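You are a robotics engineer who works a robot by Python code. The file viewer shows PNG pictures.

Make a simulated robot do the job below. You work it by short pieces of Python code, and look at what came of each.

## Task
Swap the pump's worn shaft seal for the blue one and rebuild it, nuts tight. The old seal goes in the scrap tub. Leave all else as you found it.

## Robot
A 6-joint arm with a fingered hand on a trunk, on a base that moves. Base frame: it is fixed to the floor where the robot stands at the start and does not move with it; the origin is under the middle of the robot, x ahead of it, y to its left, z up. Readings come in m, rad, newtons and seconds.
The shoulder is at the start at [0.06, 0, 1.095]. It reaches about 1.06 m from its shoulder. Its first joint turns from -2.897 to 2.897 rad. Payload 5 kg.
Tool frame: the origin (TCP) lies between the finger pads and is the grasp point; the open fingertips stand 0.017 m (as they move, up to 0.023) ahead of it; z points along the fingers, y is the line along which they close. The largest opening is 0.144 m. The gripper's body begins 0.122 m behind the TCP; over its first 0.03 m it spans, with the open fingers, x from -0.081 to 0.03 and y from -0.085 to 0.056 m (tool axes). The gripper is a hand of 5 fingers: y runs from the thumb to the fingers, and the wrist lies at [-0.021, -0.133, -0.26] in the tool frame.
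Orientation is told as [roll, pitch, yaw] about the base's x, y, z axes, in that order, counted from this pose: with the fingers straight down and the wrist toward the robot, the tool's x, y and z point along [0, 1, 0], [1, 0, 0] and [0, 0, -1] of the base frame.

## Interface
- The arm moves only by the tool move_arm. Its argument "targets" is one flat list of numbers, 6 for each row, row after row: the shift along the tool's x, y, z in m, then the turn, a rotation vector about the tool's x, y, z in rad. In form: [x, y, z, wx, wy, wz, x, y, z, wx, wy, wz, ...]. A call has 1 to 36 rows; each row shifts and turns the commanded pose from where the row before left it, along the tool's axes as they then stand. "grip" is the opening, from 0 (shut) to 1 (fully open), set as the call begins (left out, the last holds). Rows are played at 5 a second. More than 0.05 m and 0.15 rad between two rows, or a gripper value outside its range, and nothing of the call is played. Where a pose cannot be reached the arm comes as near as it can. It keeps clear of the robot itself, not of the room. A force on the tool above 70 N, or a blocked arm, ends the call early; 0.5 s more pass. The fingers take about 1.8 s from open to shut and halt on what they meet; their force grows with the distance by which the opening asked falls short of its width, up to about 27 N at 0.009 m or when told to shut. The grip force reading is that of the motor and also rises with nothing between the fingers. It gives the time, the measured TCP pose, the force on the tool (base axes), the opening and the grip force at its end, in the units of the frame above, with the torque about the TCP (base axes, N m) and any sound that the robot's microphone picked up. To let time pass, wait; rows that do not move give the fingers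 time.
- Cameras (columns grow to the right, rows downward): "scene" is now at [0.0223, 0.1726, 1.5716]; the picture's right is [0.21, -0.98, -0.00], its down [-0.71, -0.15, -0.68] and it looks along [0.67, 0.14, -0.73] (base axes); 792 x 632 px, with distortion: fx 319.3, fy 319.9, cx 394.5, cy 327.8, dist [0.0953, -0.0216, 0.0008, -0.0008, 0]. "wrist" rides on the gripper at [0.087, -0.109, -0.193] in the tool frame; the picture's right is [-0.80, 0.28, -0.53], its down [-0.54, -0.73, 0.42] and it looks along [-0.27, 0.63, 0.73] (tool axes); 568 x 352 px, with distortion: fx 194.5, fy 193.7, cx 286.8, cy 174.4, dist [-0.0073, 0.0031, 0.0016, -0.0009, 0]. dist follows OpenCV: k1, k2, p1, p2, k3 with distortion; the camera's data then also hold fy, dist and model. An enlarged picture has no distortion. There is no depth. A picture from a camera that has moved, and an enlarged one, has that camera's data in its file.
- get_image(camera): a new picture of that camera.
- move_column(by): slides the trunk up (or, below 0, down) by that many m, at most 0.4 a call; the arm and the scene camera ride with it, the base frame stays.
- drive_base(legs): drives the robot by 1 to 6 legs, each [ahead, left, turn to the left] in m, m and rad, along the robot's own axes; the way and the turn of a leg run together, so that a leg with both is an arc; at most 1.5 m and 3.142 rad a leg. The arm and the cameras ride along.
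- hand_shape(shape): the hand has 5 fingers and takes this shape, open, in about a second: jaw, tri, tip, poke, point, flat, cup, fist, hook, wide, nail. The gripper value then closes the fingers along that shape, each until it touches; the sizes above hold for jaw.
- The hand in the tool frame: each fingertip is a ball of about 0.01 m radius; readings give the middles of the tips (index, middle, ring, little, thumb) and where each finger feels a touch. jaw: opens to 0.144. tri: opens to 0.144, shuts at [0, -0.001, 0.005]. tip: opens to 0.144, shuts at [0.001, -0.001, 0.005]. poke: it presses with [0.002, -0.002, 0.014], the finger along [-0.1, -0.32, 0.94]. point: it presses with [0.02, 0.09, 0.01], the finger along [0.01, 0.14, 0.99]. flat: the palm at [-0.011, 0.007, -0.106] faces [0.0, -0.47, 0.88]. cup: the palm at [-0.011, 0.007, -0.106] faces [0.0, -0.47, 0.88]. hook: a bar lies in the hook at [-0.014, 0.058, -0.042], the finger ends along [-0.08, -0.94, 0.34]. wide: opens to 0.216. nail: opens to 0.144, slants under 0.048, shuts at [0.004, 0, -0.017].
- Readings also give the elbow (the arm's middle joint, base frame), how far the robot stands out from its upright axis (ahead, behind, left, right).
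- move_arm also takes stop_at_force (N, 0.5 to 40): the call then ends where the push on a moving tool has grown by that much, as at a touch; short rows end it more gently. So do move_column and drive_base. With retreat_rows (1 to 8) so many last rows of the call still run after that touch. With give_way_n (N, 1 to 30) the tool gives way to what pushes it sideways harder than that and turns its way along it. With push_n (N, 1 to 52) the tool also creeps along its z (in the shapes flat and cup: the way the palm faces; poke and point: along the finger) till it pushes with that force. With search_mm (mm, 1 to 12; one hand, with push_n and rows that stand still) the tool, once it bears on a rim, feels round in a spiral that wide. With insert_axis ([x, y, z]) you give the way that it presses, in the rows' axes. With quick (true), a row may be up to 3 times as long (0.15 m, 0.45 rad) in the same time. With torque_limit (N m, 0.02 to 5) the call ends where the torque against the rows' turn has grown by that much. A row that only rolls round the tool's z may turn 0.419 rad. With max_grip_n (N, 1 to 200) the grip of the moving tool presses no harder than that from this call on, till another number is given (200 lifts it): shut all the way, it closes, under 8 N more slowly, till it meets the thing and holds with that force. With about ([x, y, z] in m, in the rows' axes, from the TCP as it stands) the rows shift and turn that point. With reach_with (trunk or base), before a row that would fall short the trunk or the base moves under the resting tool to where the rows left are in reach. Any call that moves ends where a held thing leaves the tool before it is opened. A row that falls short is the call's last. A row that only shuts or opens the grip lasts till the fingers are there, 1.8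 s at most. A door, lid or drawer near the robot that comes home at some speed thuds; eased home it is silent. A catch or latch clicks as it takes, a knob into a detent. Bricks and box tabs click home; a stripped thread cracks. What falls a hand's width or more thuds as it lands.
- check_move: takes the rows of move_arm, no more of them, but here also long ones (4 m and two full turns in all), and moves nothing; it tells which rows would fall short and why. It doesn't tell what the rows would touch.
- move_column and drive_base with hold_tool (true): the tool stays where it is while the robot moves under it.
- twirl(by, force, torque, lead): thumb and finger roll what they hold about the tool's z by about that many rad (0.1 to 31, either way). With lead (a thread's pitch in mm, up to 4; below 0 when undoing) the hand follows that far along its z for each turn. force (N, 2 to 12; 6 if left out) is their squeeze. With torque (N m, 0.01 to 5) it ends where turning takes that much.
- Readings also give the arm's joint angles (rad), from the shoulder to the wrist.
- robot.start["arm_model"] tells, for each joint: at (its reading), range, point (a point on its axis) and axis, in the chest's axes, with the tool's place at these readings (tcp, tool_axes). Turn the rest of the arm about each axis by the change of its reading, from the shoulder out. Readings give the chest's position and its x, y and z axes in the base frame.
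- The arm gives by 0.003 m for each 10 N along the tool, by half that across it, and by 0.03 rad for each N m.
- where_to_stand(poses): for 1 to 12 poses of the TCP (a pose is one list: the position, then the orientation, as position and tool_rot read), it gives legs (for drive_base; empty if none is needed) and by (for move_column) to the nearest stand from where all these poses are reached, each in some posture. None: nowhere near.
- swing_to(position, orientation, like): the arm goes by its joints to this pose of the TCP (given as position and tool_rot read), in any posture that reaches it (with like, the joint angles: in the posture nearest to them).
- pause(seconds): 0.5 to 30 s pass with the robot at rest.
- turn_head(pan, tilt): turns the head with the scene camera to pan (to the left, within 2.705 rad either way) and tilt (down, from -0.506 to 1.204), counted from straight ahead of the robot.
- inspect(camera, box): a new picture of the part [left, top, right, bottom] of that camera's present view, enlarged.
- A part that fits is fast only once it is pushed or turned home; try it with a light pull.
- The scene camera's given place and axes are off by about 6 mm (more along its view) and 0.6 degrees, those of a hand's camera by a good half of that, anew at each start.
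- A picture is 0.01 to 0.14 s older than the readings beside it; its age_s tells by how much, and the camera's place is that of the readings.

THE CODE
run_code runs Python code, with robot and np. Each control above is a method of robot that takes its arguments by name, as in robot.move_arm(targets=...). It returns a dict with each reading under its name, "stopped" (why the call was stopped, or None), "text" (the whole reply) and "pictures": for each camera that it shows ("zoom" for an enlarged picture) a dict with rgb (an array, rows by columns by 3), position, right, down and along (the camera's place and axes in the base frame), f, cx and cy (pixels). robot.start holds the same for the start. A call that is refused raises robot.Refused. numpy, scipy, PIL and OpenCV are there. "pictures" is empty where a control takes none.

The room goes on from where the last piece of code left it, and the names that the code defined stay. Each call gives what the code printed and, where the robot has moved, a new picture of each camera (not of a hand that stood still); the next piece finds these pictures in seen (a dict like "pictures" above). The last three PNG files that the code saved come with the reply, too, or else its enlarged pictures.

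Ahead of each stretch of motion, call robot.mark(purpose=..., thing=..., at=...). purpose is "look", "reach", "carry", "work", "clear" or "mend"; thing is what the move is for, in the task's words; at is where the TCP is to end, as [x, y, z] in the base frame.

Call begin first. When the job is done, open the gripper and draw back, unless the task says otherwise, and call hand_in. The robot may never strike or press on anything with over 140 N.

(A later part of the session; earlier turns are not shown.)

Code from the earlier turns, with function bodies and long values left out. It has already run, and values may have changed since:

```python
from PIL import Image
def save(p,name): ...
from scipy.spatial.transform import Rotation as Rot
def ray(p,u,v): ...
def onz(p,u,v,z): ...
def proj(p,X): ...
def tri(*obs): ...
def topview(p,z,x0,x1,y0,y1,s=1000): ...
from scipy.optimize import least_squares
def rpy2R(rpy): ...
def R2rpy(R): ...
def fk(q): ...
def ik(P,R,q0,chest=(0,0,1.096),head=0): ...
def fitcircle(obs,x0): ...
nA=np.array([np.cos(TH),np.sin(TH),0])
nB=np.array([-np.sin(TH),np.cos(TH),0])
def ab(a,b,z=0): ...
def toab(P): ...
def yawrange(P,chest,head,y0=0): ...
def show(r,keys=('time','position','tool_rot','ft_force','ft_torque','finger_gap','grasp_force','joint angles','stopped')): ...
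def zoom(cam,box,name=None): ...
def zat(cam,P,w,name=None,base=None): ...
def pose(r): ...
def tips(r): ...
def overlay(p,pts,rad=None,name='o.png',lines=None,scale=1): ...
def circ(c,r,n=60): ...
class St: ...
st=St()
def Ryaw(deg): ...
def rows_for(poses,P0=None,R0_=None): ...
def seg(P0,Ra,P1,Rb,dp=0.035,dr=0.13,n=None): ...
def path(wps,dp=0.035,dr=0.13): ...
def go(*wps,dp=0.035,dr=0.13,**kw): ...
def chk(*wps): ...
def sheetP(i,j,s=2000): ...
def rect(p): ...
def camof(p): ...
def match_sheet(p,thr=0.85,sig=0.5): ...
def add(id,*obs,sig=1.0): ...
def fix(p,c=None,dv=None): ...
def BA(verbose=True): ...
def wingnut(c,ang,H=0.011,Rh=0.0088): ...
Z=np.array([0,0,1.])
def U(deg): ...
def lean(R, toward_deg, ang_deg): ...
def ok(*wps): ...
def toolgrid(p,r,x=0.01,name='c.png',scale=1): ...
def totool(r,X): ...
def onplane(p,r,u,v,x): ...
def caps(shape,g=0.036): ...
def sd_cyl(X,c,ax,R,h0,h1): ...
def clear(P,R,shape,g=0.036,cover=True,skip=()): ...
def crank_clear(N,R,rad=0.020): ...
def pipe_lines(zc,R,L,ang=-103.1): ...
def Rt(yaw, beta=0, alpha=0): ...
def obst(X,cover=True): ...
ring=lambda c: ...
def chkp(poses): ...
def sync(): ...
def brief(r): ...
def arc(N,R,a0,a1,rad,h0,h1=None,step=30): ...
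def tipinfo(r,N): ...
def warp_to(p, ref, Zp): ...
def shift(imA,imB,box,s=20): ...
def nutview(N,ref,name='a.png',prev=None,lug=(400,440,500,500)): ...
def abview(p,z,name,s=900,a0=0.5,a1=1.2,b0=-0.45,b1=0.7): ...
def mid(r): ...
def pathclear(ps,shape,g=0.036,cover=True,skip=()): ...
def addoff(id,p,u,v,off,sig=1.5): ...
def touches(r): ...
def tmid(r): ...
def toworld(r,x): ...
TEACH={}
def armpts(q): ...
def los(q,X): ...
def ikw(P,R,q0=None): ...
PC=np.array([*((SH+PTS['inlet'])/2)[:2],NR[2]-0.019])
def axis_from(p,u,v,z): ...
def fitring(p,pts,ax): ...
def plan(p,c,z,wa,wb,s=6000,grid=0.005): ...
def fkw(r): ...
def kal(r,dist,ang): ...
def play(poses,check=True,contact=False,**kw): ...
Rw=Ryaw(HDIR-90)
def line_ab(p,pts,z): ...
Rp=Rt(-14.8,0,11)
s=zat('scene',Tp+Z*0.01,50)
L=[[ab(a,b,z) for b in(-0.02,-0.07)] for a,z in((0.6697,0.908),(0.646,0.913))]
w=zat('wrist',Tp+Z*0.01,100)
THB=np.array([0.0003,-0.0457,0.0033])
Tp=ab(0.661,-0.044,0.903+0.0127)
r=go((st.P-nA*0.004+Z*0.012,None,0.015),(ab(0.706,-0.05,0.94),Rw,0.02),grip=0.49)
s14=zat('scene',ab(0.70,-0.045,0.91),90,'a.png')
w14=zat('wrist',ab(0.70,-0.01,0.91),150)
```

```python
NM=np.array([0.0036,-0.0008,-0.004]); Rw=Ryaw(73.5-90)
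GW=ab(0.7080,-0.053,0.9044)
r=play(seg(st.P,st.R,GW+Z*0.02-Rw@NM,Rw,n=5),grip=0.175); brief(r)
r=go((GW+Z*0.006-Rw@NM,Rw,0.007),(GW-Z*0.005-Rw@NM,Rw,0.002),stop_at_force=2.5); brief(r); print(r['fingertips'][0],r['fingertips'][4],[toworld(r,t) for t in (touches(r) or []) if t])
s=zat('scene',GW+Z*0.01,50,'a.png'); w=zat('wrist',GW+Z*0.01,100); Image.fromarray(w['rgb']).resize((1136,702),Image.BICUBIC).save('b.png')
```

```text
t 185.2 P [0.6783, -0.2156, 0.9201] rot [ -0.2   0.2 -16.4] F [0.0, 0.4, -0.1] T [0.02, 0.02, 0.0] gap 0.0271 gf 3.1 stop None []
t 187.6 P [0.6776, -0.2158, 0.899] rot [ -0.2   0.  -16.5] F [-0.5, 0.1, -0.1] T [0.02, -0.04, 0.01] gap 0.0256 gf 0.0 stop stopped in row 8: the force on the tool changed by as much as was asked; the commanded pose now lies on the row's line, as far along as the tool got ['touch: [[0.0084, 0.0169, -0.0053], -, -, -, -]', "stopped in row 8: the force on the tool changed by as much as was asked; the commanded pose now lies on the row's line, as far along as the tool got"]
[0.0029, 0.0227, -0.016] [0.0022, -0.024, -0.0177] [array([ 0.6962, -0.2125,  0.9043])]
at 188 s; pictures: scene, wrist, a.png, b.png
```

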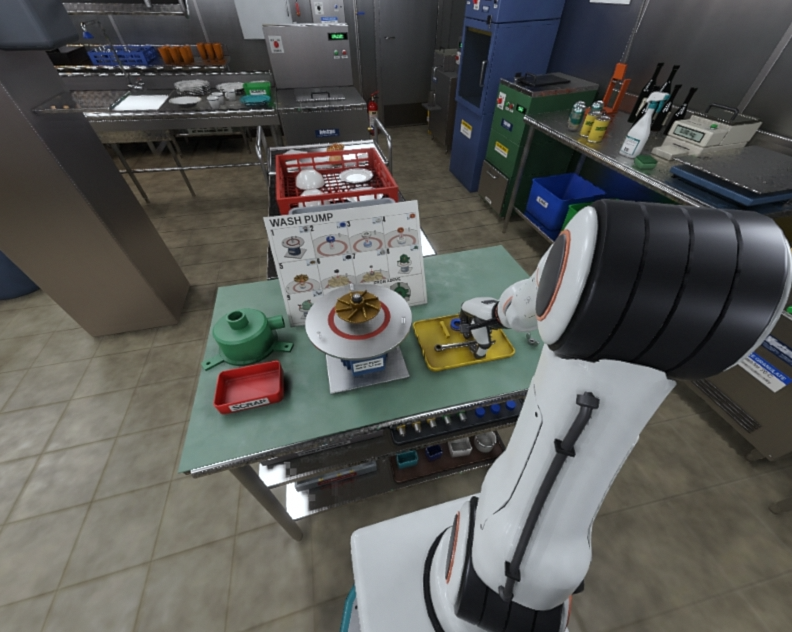

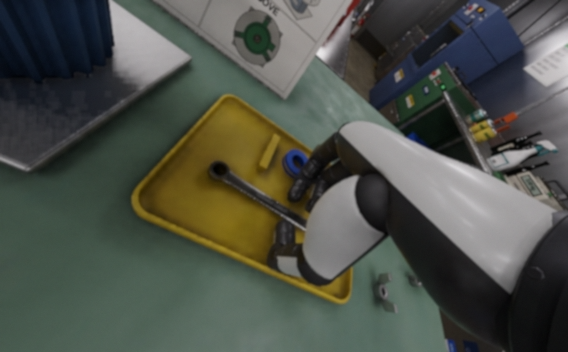

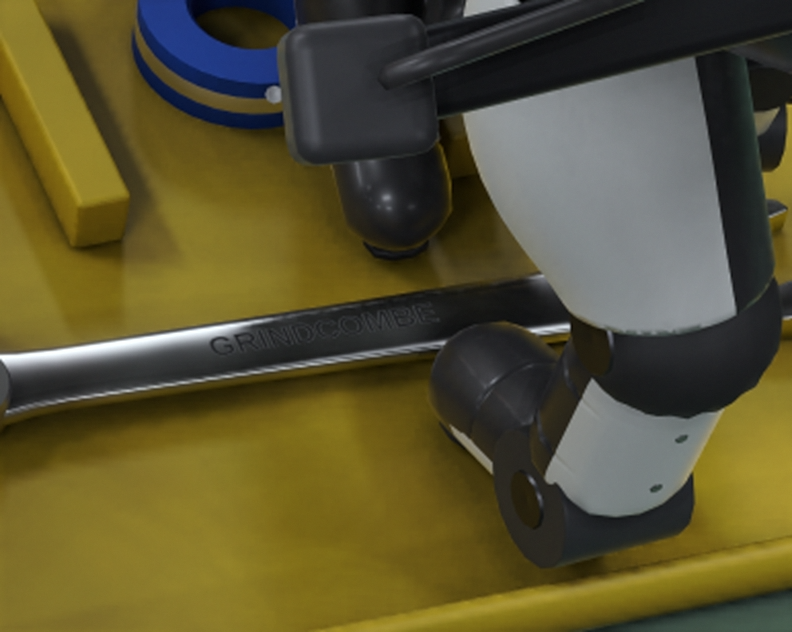

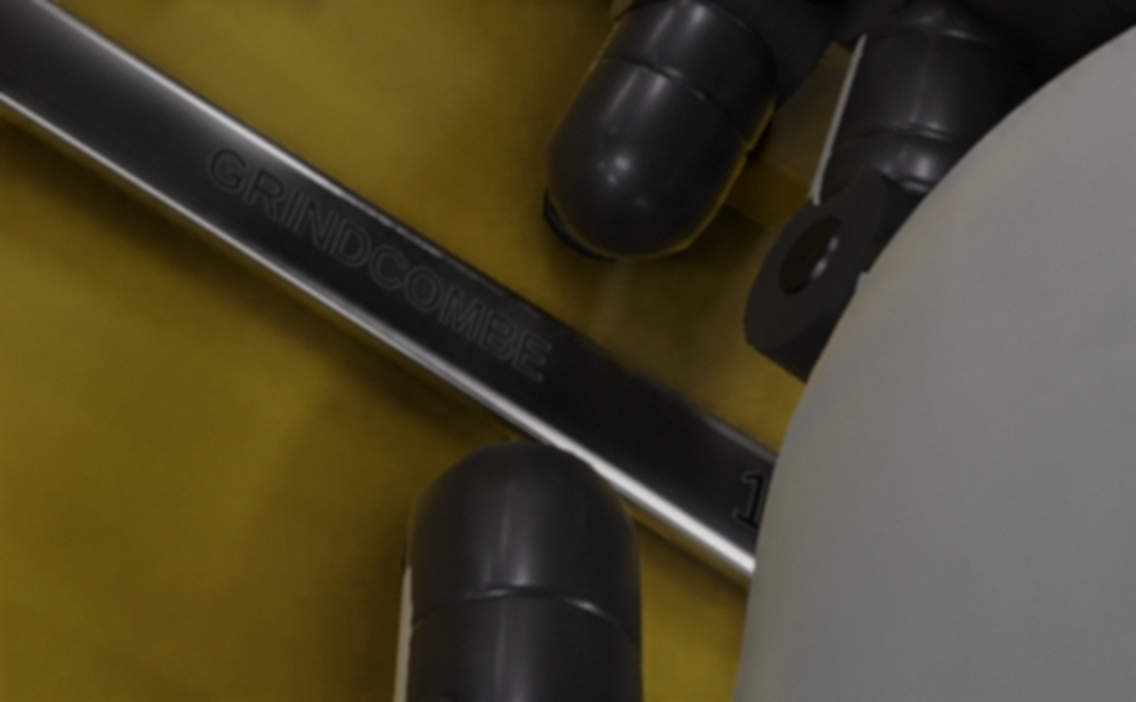

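```python
r=play([(st.P,st.R)]*3,grip=0,max_grip_n=6,push_n=3); brief(r); print(r['fingertips'][0],r['fingertips'][4])
s=zat('scene',GW+Z*0.01,50,'a.png'); w=zat('wrist',GW+Z*0.01,100); Image.fromarray(w['rgb']).resize((1136,702),Image.BICUBIC).save('b.png')
```

```text
t 189.8 P [0.678, -0.2158, 0.8986] rot [ -0.1   0.  -16.5] F [-0.1, 0.3, 5.4] T [0.04, 0.03, 0.02] gap 0.0064 gf 5.4 stop None ['mean force: [-0.21, -0.71, 3.73]', 'touch: [[0.0031, 0.0048, -0.0085], -, -, -, [0.0026, -0.0085, -0.0099]]']
[0.0047, 0.0121, -0.0157] [0.0029, -0.0158, -0.0185]
at 190 s; pictures: scene, wrist, a.png, b.png
```

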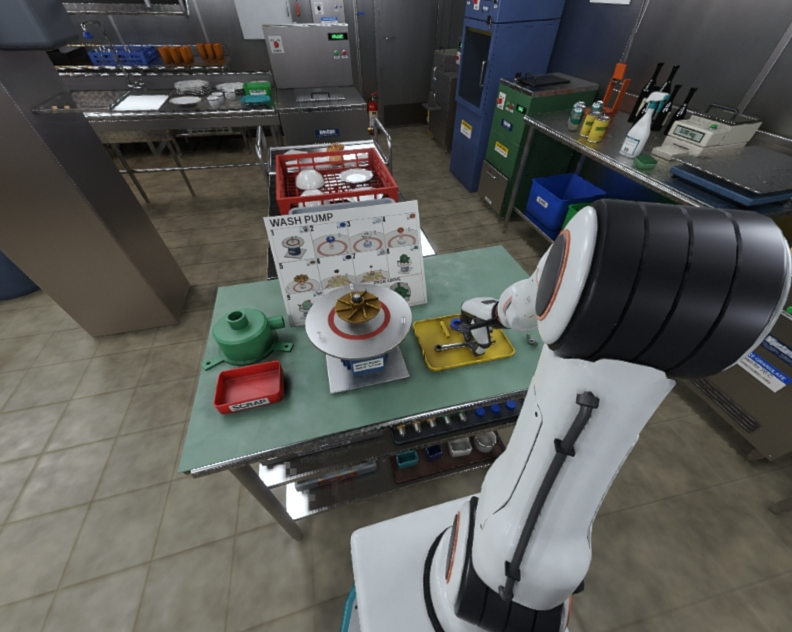

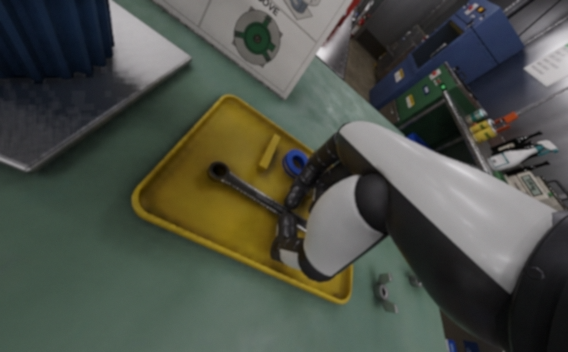

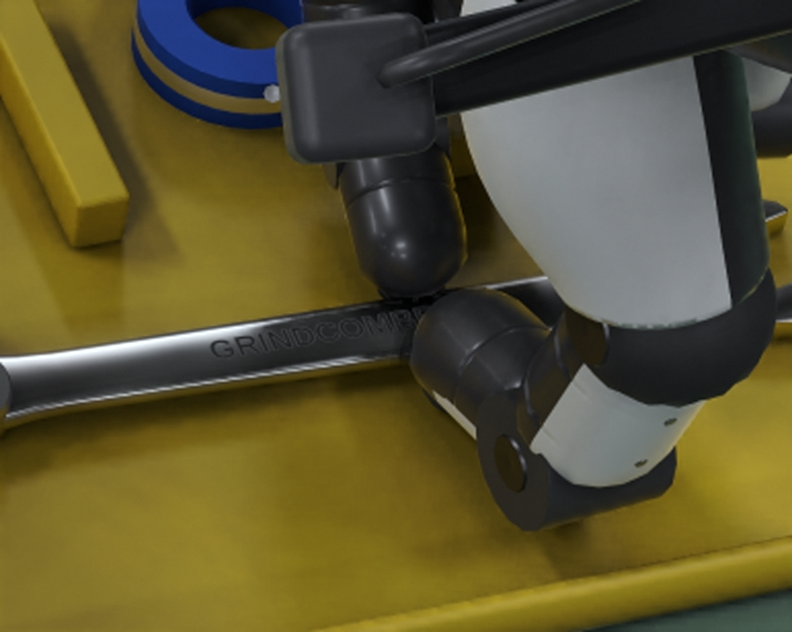

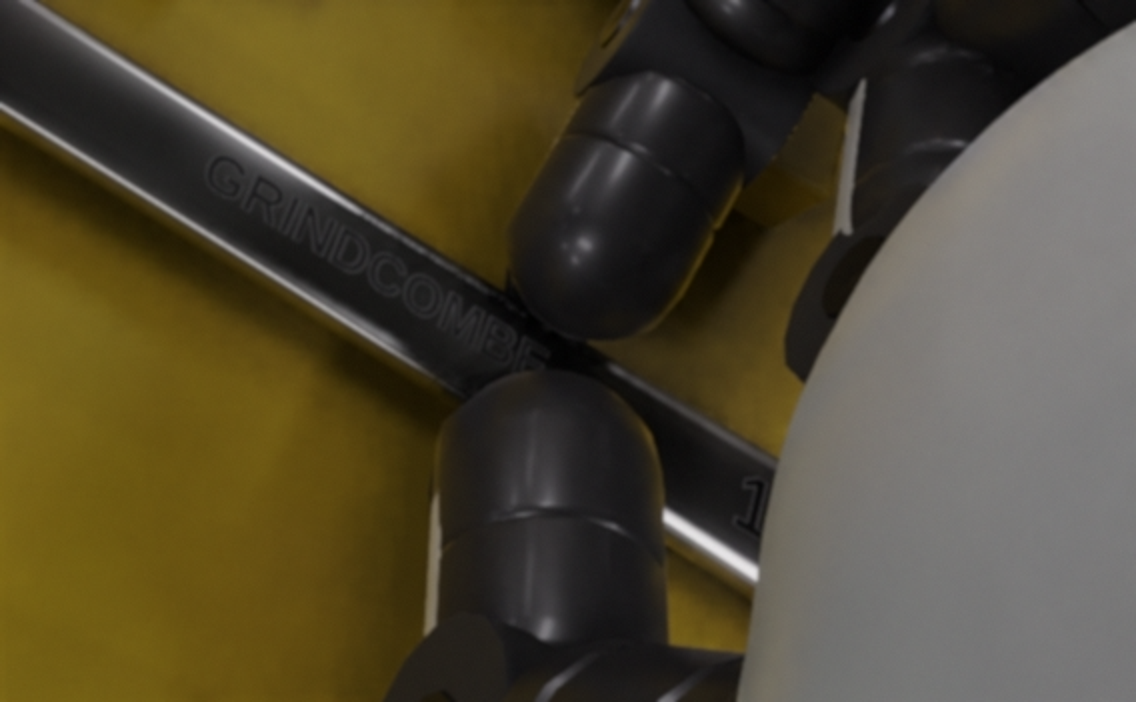

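```python
rW0=r; TEACH['wrench_tray']=r
RB=[190,150,250,190]
k0=zoom('wrist',RB); kf0=zoom('wrist',[195,140,335,250])
r=play([(st.P,st.R)],grip=0,max_grip_n=16,contact=True); brief(r)
robot.mark(purpose="carry",thing="wrench",at=list(PC+Z*0.06-nB*0.09))
r=go((st.P+Z*0.024,None),dp=0.006); brief(r); print(r['fingertips'][0],r['fingertips'][4])
k1=zoom('wrist',RB); kf1=zoom('wrist',[195,140,335,250])
Image.fromarray(np.vstack([np.hstack([k0['rgb'],kf0['rgb']]),np.hstack([k1['rgb'],kf1['rgb']])])).save('a.png')
s=zat('scene',GW+Z*0.02,90,'b.png')
```

```text
t 190.5 P [0.678, -0.2157, 0.8986] rot [ -0.1   0.  -16.5] F [-0.9, 0.6, 3.8] T [0.02, 0.01, -0.01] gap 0.0064 gf 4.5 stop None ['mean force: [-1.13, 0.6, 4.57]', 'touch: [[0.003, 0.0047, -0.0094], -, -, -, [0.0024, -0.0088, -0.0102]]']
t 192.0 P [0.6768, -0.2172, 0.9209] rot [ -0.2   0.  -16.5] F [-0.4, -0.1, -1.0] T [0.04, -0.02, -0.01] gap 0.0048 gf 5.1 stop None ['touch: [[0.0025, 0.0047, -0.0091], -, -, -, [0.002, -0.0092, -0.0072]]']
[0.0049, 0.0108, -0.0162] [0.0022, -0.0158, -0.0166]
at 192 s; pictures: scene, wrist, a.png, b.png
```

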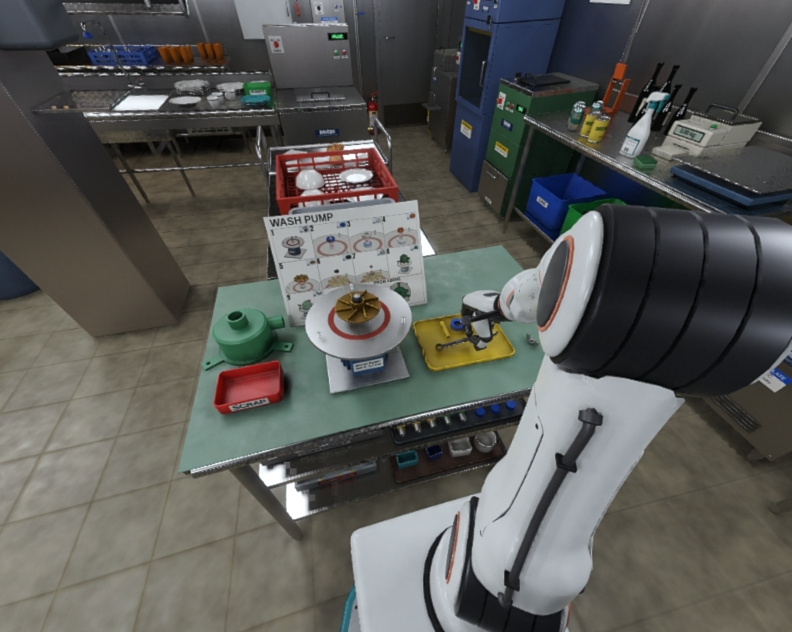

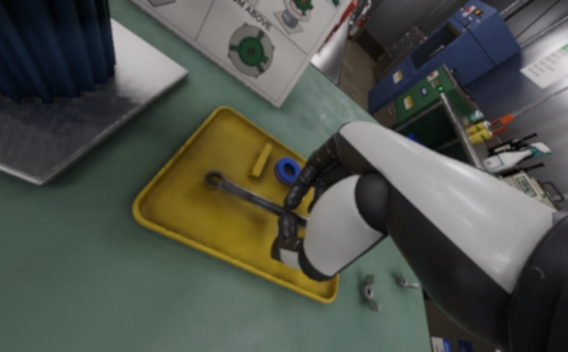

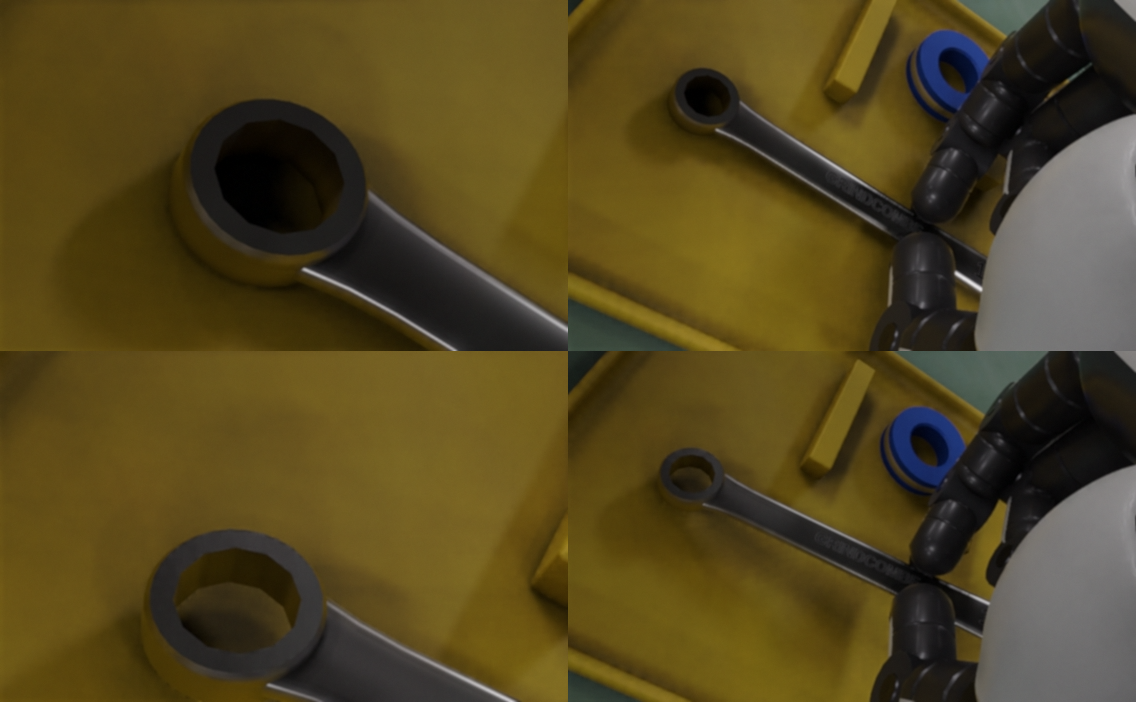

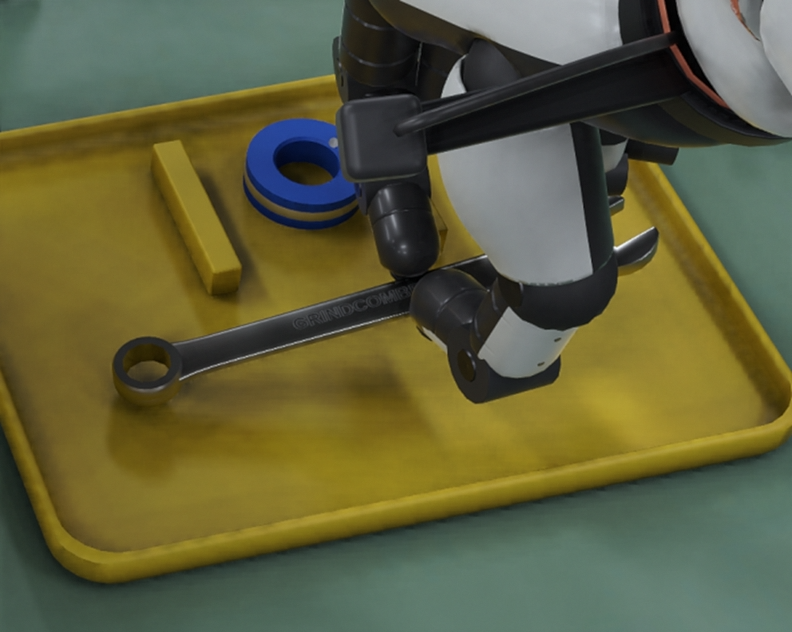

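```python
r=play([(st.P,st.R)]*4,grip=0,max_grip_n=200); brief(r); print(r['fingertips'][0],r['fingertips'][4])
RB=[195,163,235,193]
k2=zoom('wrist',RB); Image.fromarray(k2['rgb']).resize((1136,702),Image.BICUBIC).save('a.png')
s=zat('scene',GW+Z*0.02,90,'b.png'); s15=s; r15=r
```

```text
t 192.9 P [0.6773, -0.2174, 0.9213] rot [ -0.2   0.  -16.5] F [0.1, -0.2, -1.0] T [-0.02, 0.0, 0.0] gap 0.0048 gf 4.7 stop None ['mean force: [-0.29, 0.11, -0.68]', 'touch: [[0.0015, 0.0044, -0.0089], -, -, -, [0.0017, -0.0096, -0.008]]']
[0.005, 0.0124, -0.0154] [0.0022, -0.0158, -0.0166]
at 193 s; pictures: scene, wrist, a.png, b.png
```

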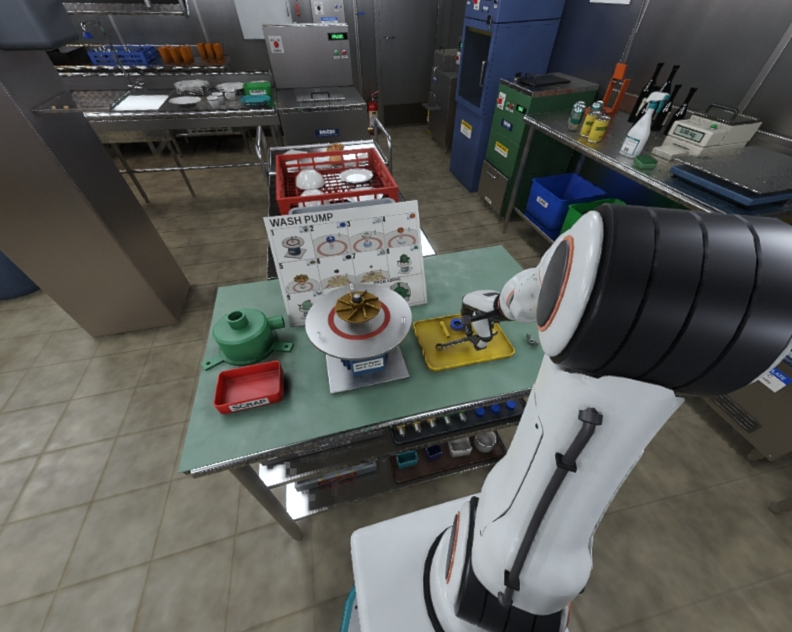

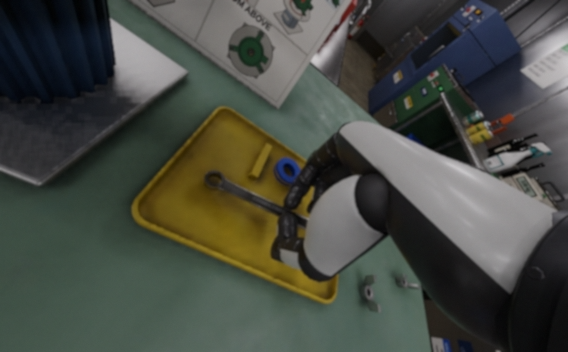

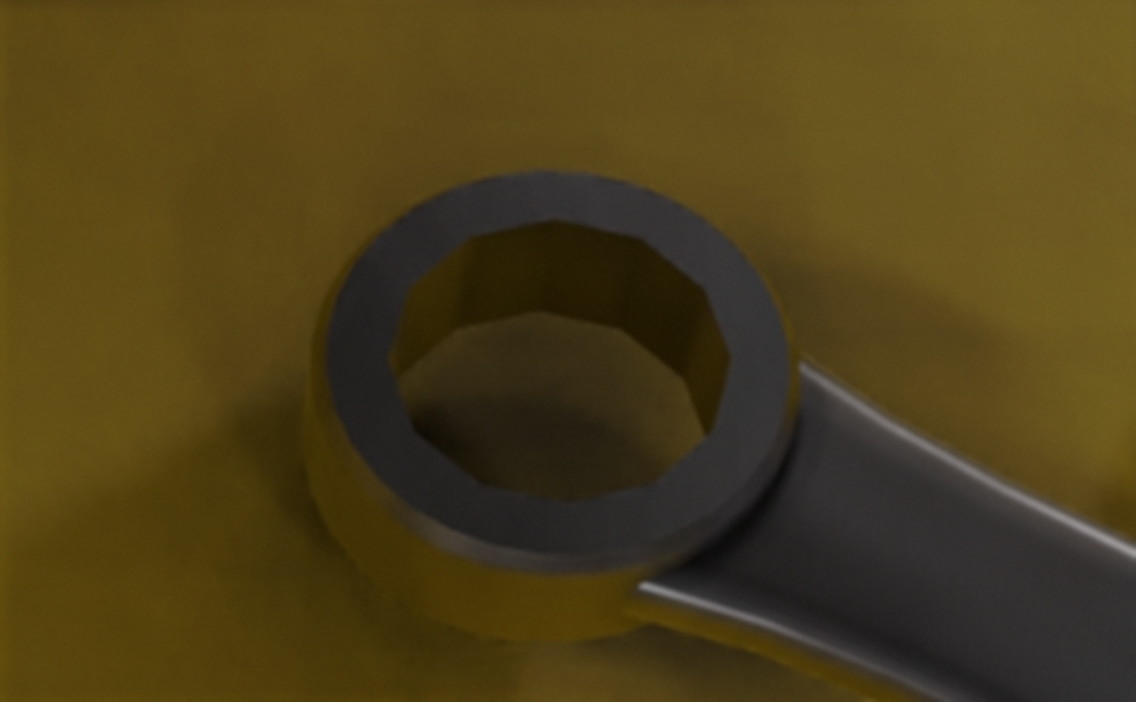

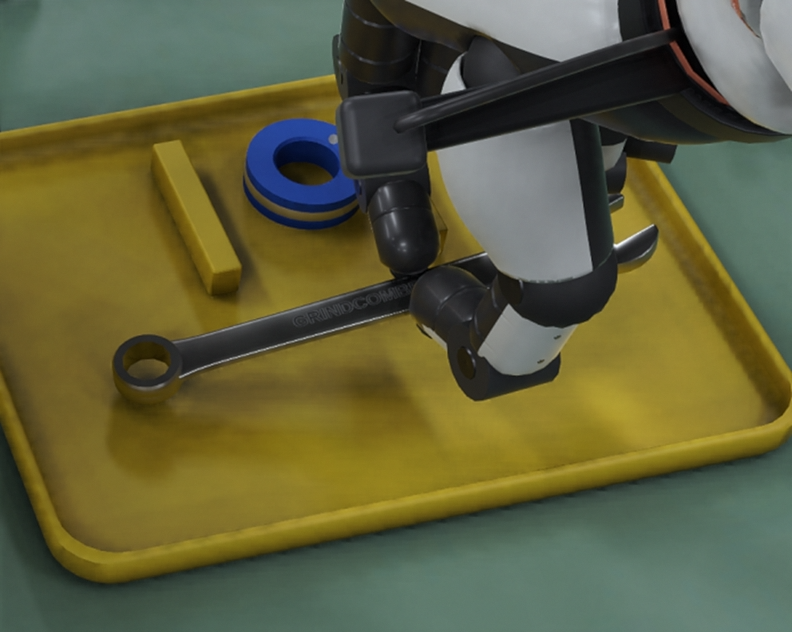

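```python
Rwr0=Rot.from_euler('z',75.2,degrees=True).as_matrix(); O0=np.array([0.6713,-0.1182,0.9137])
J1=(np.array([0.6402,-0.2731,0.9105])-O0)@Rwr0; J2=(np.array([0.6251,-0.274,0.9105])-O0)@Rwr0; print(J1,J2)
def vert(k,z=0): return 0.0075*U(30*k)+Z*z
def fitpose(obs,x0,prior=None):
    def f(x):
        R=Rot.from_rotvec(x[3:6]).as_matrix(); out=[((proj(p,x[:3]+R@m)[0]-np.array(uv))/s) for p,m,uv,s in obs]
        if prior: out.append(prior(x))
        return np.concatenate(out)
    s=least_squares(f,x0,x_scale=0.001); sd=np.sqrt(np.diag(np.linalg.inv(s.jac.T@s.jac)))
    return s.x[:3],Rot.from_rotvec(s.x[3:6]).as_matrix(),np.abs(s.fun).max(),sd
def rep(r,O,R):
    P,Rt_=pose(r); print(' world O',O,'yaw,pitch(ring down +),roll',Rot.from_matrix(R).as_euler('ZYX',degrees=True).round(1),' in tool',totool(r,O))
# vertex 6 points to the handle; going anticlockwise seen from above
V2=[(706,438),(731,357),(706,288),(641,238),(555,219),(470,238),(409,288),(389,358),(413,431),(479,484),(568,501),(652,485)]
Fk=fix(k2); Fs=fix(s15)
obs=[(Fk,vert(6+i),(u/2,v/2),1.0) for i,(u,v) in enumerate(V2)]
x0=np.r_[toworld(r15,[0.09,0,-0.013]),0,0,np.radians(75)]
O,R,e,sd=fitpose(obs,x0); print(e,sd); rep(r15,O,R)
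obs2=obs+[(Fs,np.zeros(3),(147,356),3),(Fs,J2,(656,226),4),(Fs,J1,(622,195),4)]
O,R,e,sd=fitpose(obs2,x0); print(e,sd); rep(r15,O,R)
overlay(Fk,None,None,'a.png',lines=[[O+R@vert(k,z) for k in range(13)] for z in (0,-0.0085)],scale=2)
```

```text
[-0.1577 -0.0095 -0.0032] [-0.1624  0.0049 -0.0032]
3.516015047656083 [0.0005 0.0001 0.0009 0.0152 0.0149 0.0052]
 world O [ 0.702  -0.1285  0.9164] yaw,pitch(ring down +),roll [74.6  9.6 -1.9]  in tool [ 0.0923 -0.0016  0.0046]
4.055739308208842 [0.0004 0.0001 0.0008 0.0137 0.0099 0.0044]
 world O [ 0.7014 -0.1284  0.9174] yaw,pitch(ring down +),roll [74.5 10.8 -1.5]  in tool [ 0.0922 -0.0021  0.0036]
at 193 s; pictures: a.png
```

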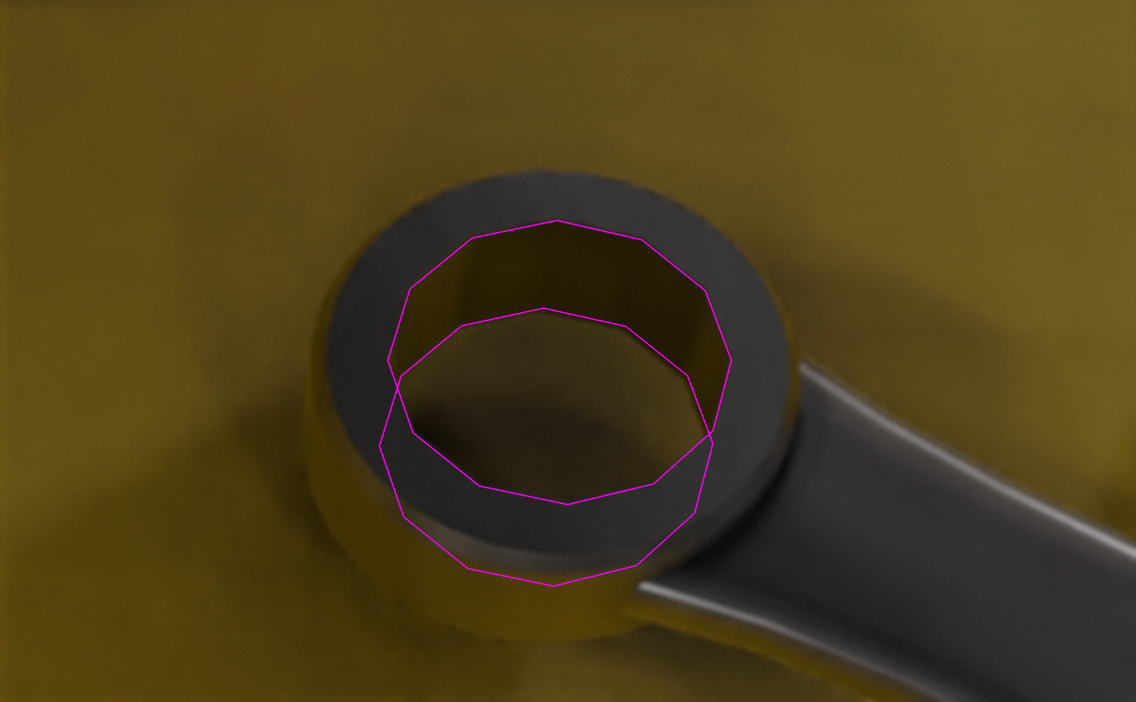

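```python
r=go((st.P+Z*0.012,None),dp=0.004); brief(r); print(r['fingertips'][0],r['fingertips'][4])
k3=zoom('wrist',RB); s=zat('scene',GW+Z*0.02,90,'b.png'); s16=s; r16=r
Image.fromarray(np.hstack([k2['rgb'],k3['rgb']])).save('a.png')
```

```text
t 194.0 P [0.6775, -0.2163, 0.933] rot [  0.2  -0.2 -16.6] F [-0.4, -0.8, -1.4] T [-0.04, 0.01, -0.01] gap 0.0048 gf 4.9 stop None ['touch: [[0.0031, 0.0052, -0.0085], -, -, -, [0.0012, -0.0086, -0.0078]]']
[0.005, 0.0124, -0.0154] [0.0022, -0.0158, -0.0166]
at 194 s; pictures: scene, wrist, b.png, a.png
```

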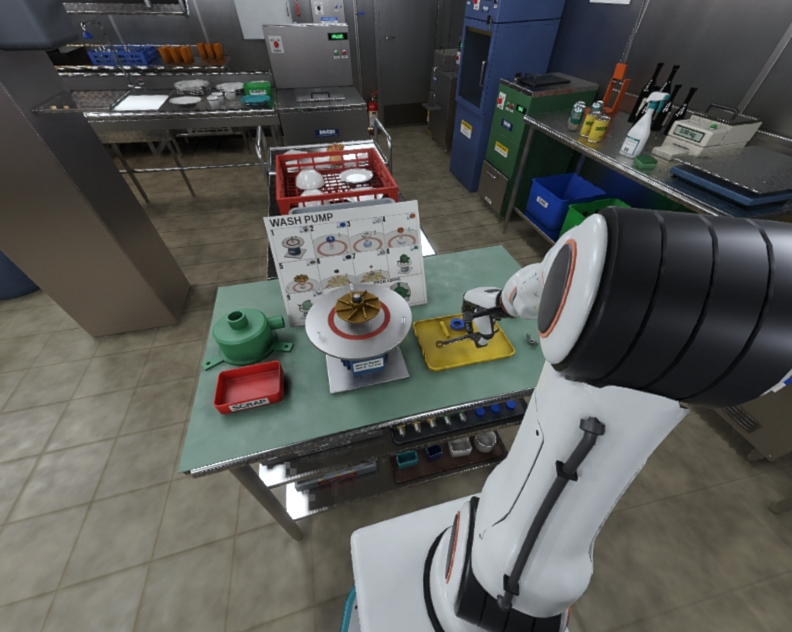

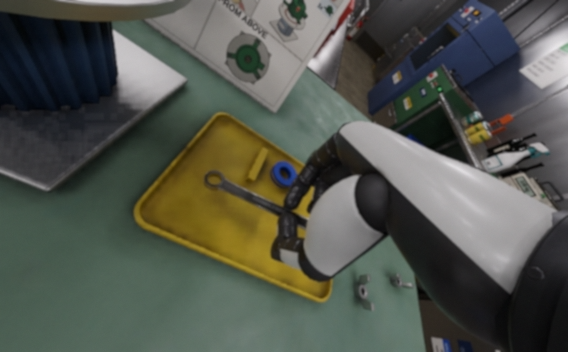

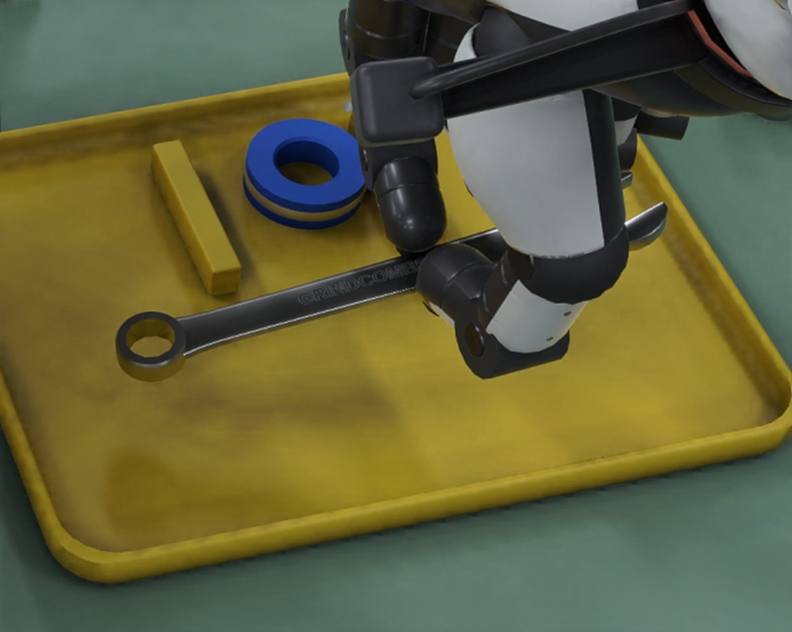

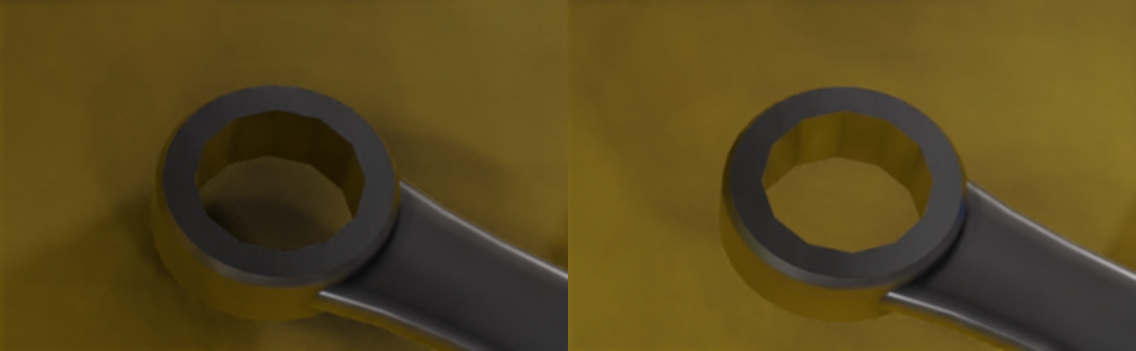

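```python
P15,R15=pose(r15); WO=totool(r15,O); WR=R15.T@R
def wpose(Ow,yaw,pitch=0,roll=0):
    Rww=Rot.from_euler('ZYX',[yaw,pitch,roll],degrees=True).as_matrix(); Rh=Rww@WR.T; return np.array(Ow)-Rh@WO,Rh
AX=np.array([0.7773,0.0607,0.0])
Pa,Ra=wpose(AX+Z*1.138,76.7)
ps=path([(st.P+Z*0.06-nB*0.01,None,0.02),(ab(0.72,-0.03,1.11),Ra,0.035),(Pa+Z*0.02-nB*0.05,Ra,0.03),(Pa,Ra,0.02)],dr=0.08)
print([round(float(obst(np.array([P+R_@WO]),False)['plate'][0]),3) for P,R_ in ps])
r=play(ps); brief(r); print(st.err); r17=r
k4=zoom('wrist',[190,155,250,200]); Image.fromarray(k4['rgb']).resize((1136,702),Image.BICUBIC).save('a.png')
s17=zat('scene',AX+Z*1.125,30,'b.png'); s17b=zat('scene',AX+Z*1.125-nB*0.07,100,'c.png')
```

```text
[0.126, 0.117, 0.108, 0.102, 0.08, 0.069, 0.072, 0.089, 0.085, 0.088, 0.095, 0.101, 0.108, 0.102, 0.095, 0.088]
t 198.4 P [0.7563, -0.0294, 1.1238] rot [ 10.6   1.6 -14.4] F [-0.3, 0.1, -0.8] T [-0.01, 0.02, -0.01] gap 0.0026 gf 5.0 stop None ['touch: [[0.0034, 0.0044, -0.0051], -, -, -, [0.0021, -0.0083, -0.0097]]']
[-0.0001 -0.0012 -0.0008]
at 198 s; pictures: scene, wrist, a.png, b.png, c.png
```

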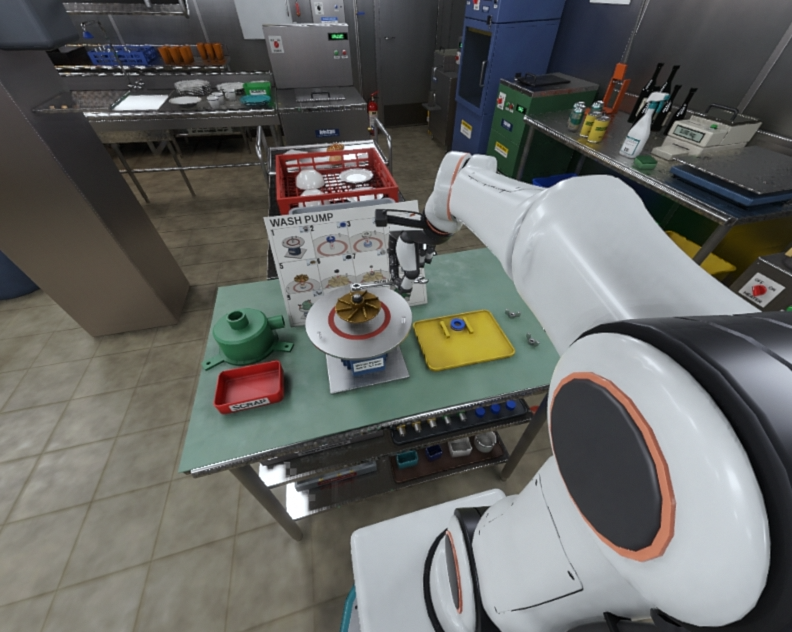

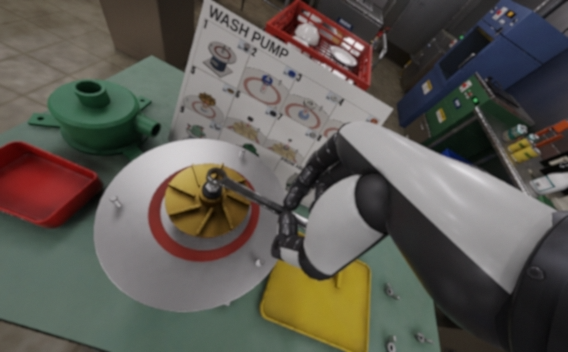

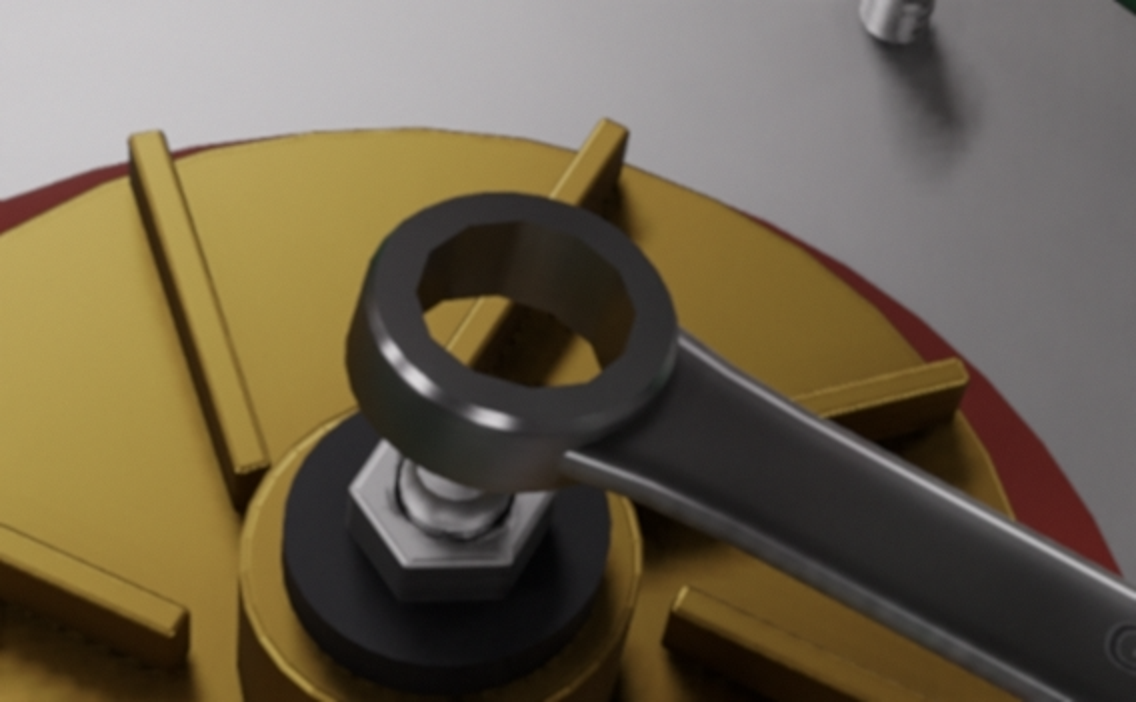

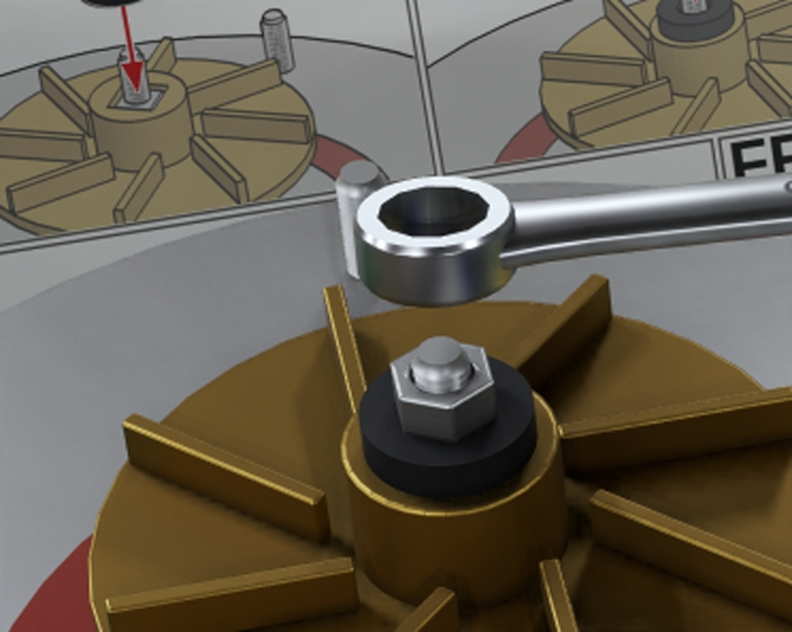

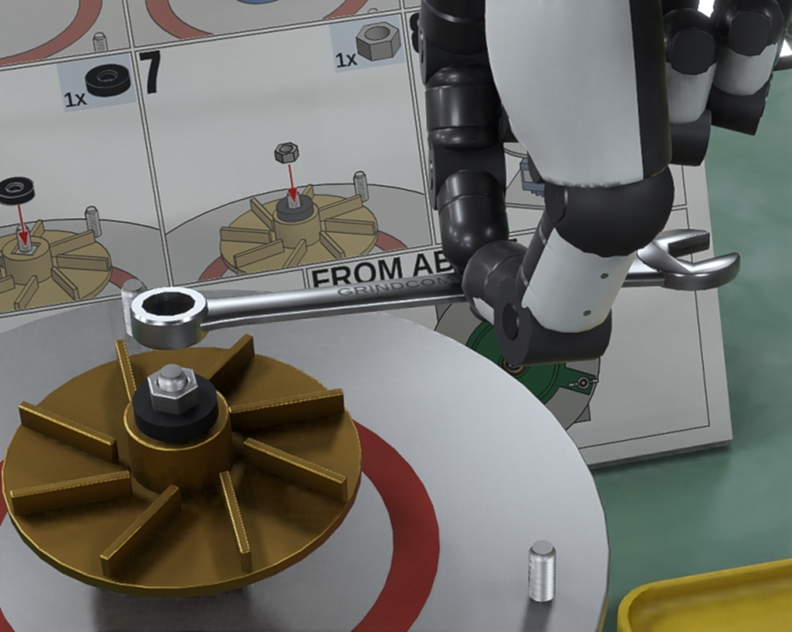

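```python
k5=zoom('wrist',[198,160,232,188]); Image.fromarray(k5['rgb']).resize((1136,702),Image.BICUBIC).save('a.png')
g5=zat('wrist',toworld(r17,[0.004,0,-0.01]),50); Image.fromarray(g5['rgb']).resize((1136,702),Image.BICUBIC).save('b.png')
sg=zat('scene',toworld(r17,[0.004,0,-0.01]),25,'c.png')
Fs=fix(s17); Fb=fix(s17b); Fk=fix(k4)
V=[(603,373),(628,349),(637,312),(621,273),(579,238),(527,221),(471,226),(432,253),(417,293),(428,335),(465,367),(513,386)]
print(r17['fingertips'])
def tryshift(sh):
    obs=[(Fk,vert(6+i+sh),(u/2,v/2),1.0) for i,(u,v) in enumerate(V)]+[(Fs,np.zeros(3),(434,210),3),(Fb,J2,(738,254),4),(Fb,J1,(709,231),4)]
    return fitpose(obs,np.r_[AX+Z*1.138,0,0,np.radians(76)])
for sh in (-1,0,1):
    O,R,e,sd=tryshift(sh); print(sh,e); rep(r17,O,R)
```

```text
[[0.0046, 0.0111, -0.0151], [-0.0122, -0.005, -0.0773], [-0.0363, -0.0081, -0.0872], [-0.0518, -0.0098, -0.095], [0.0031, -0.0149, -0.0178]]
-1 8.839405965680896
 world O [0.7799 0.0588 1.1401] yaw,pitch(ring down +),roll [73.8 -0.1 11.6]  in tool [0.0927 0.0004 0.0007]
0 8.093149372758717
 world O [0.7774 0.0585 1.1445] yaw,pitch(ring down +),roll [44.7 17.9  8.5]  in tool [ 0.0926 -0.0021 -0.0037]
1 23.276023536996007
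 world O [0.7712 0.0578 1.1551] yaw,pitch(ring down +),roll [27.  24.  16.1]  in tool [ 0.0924 -0.0082 -0.0143]
at 198 s; pictures: a.png, b.png, c.png
```

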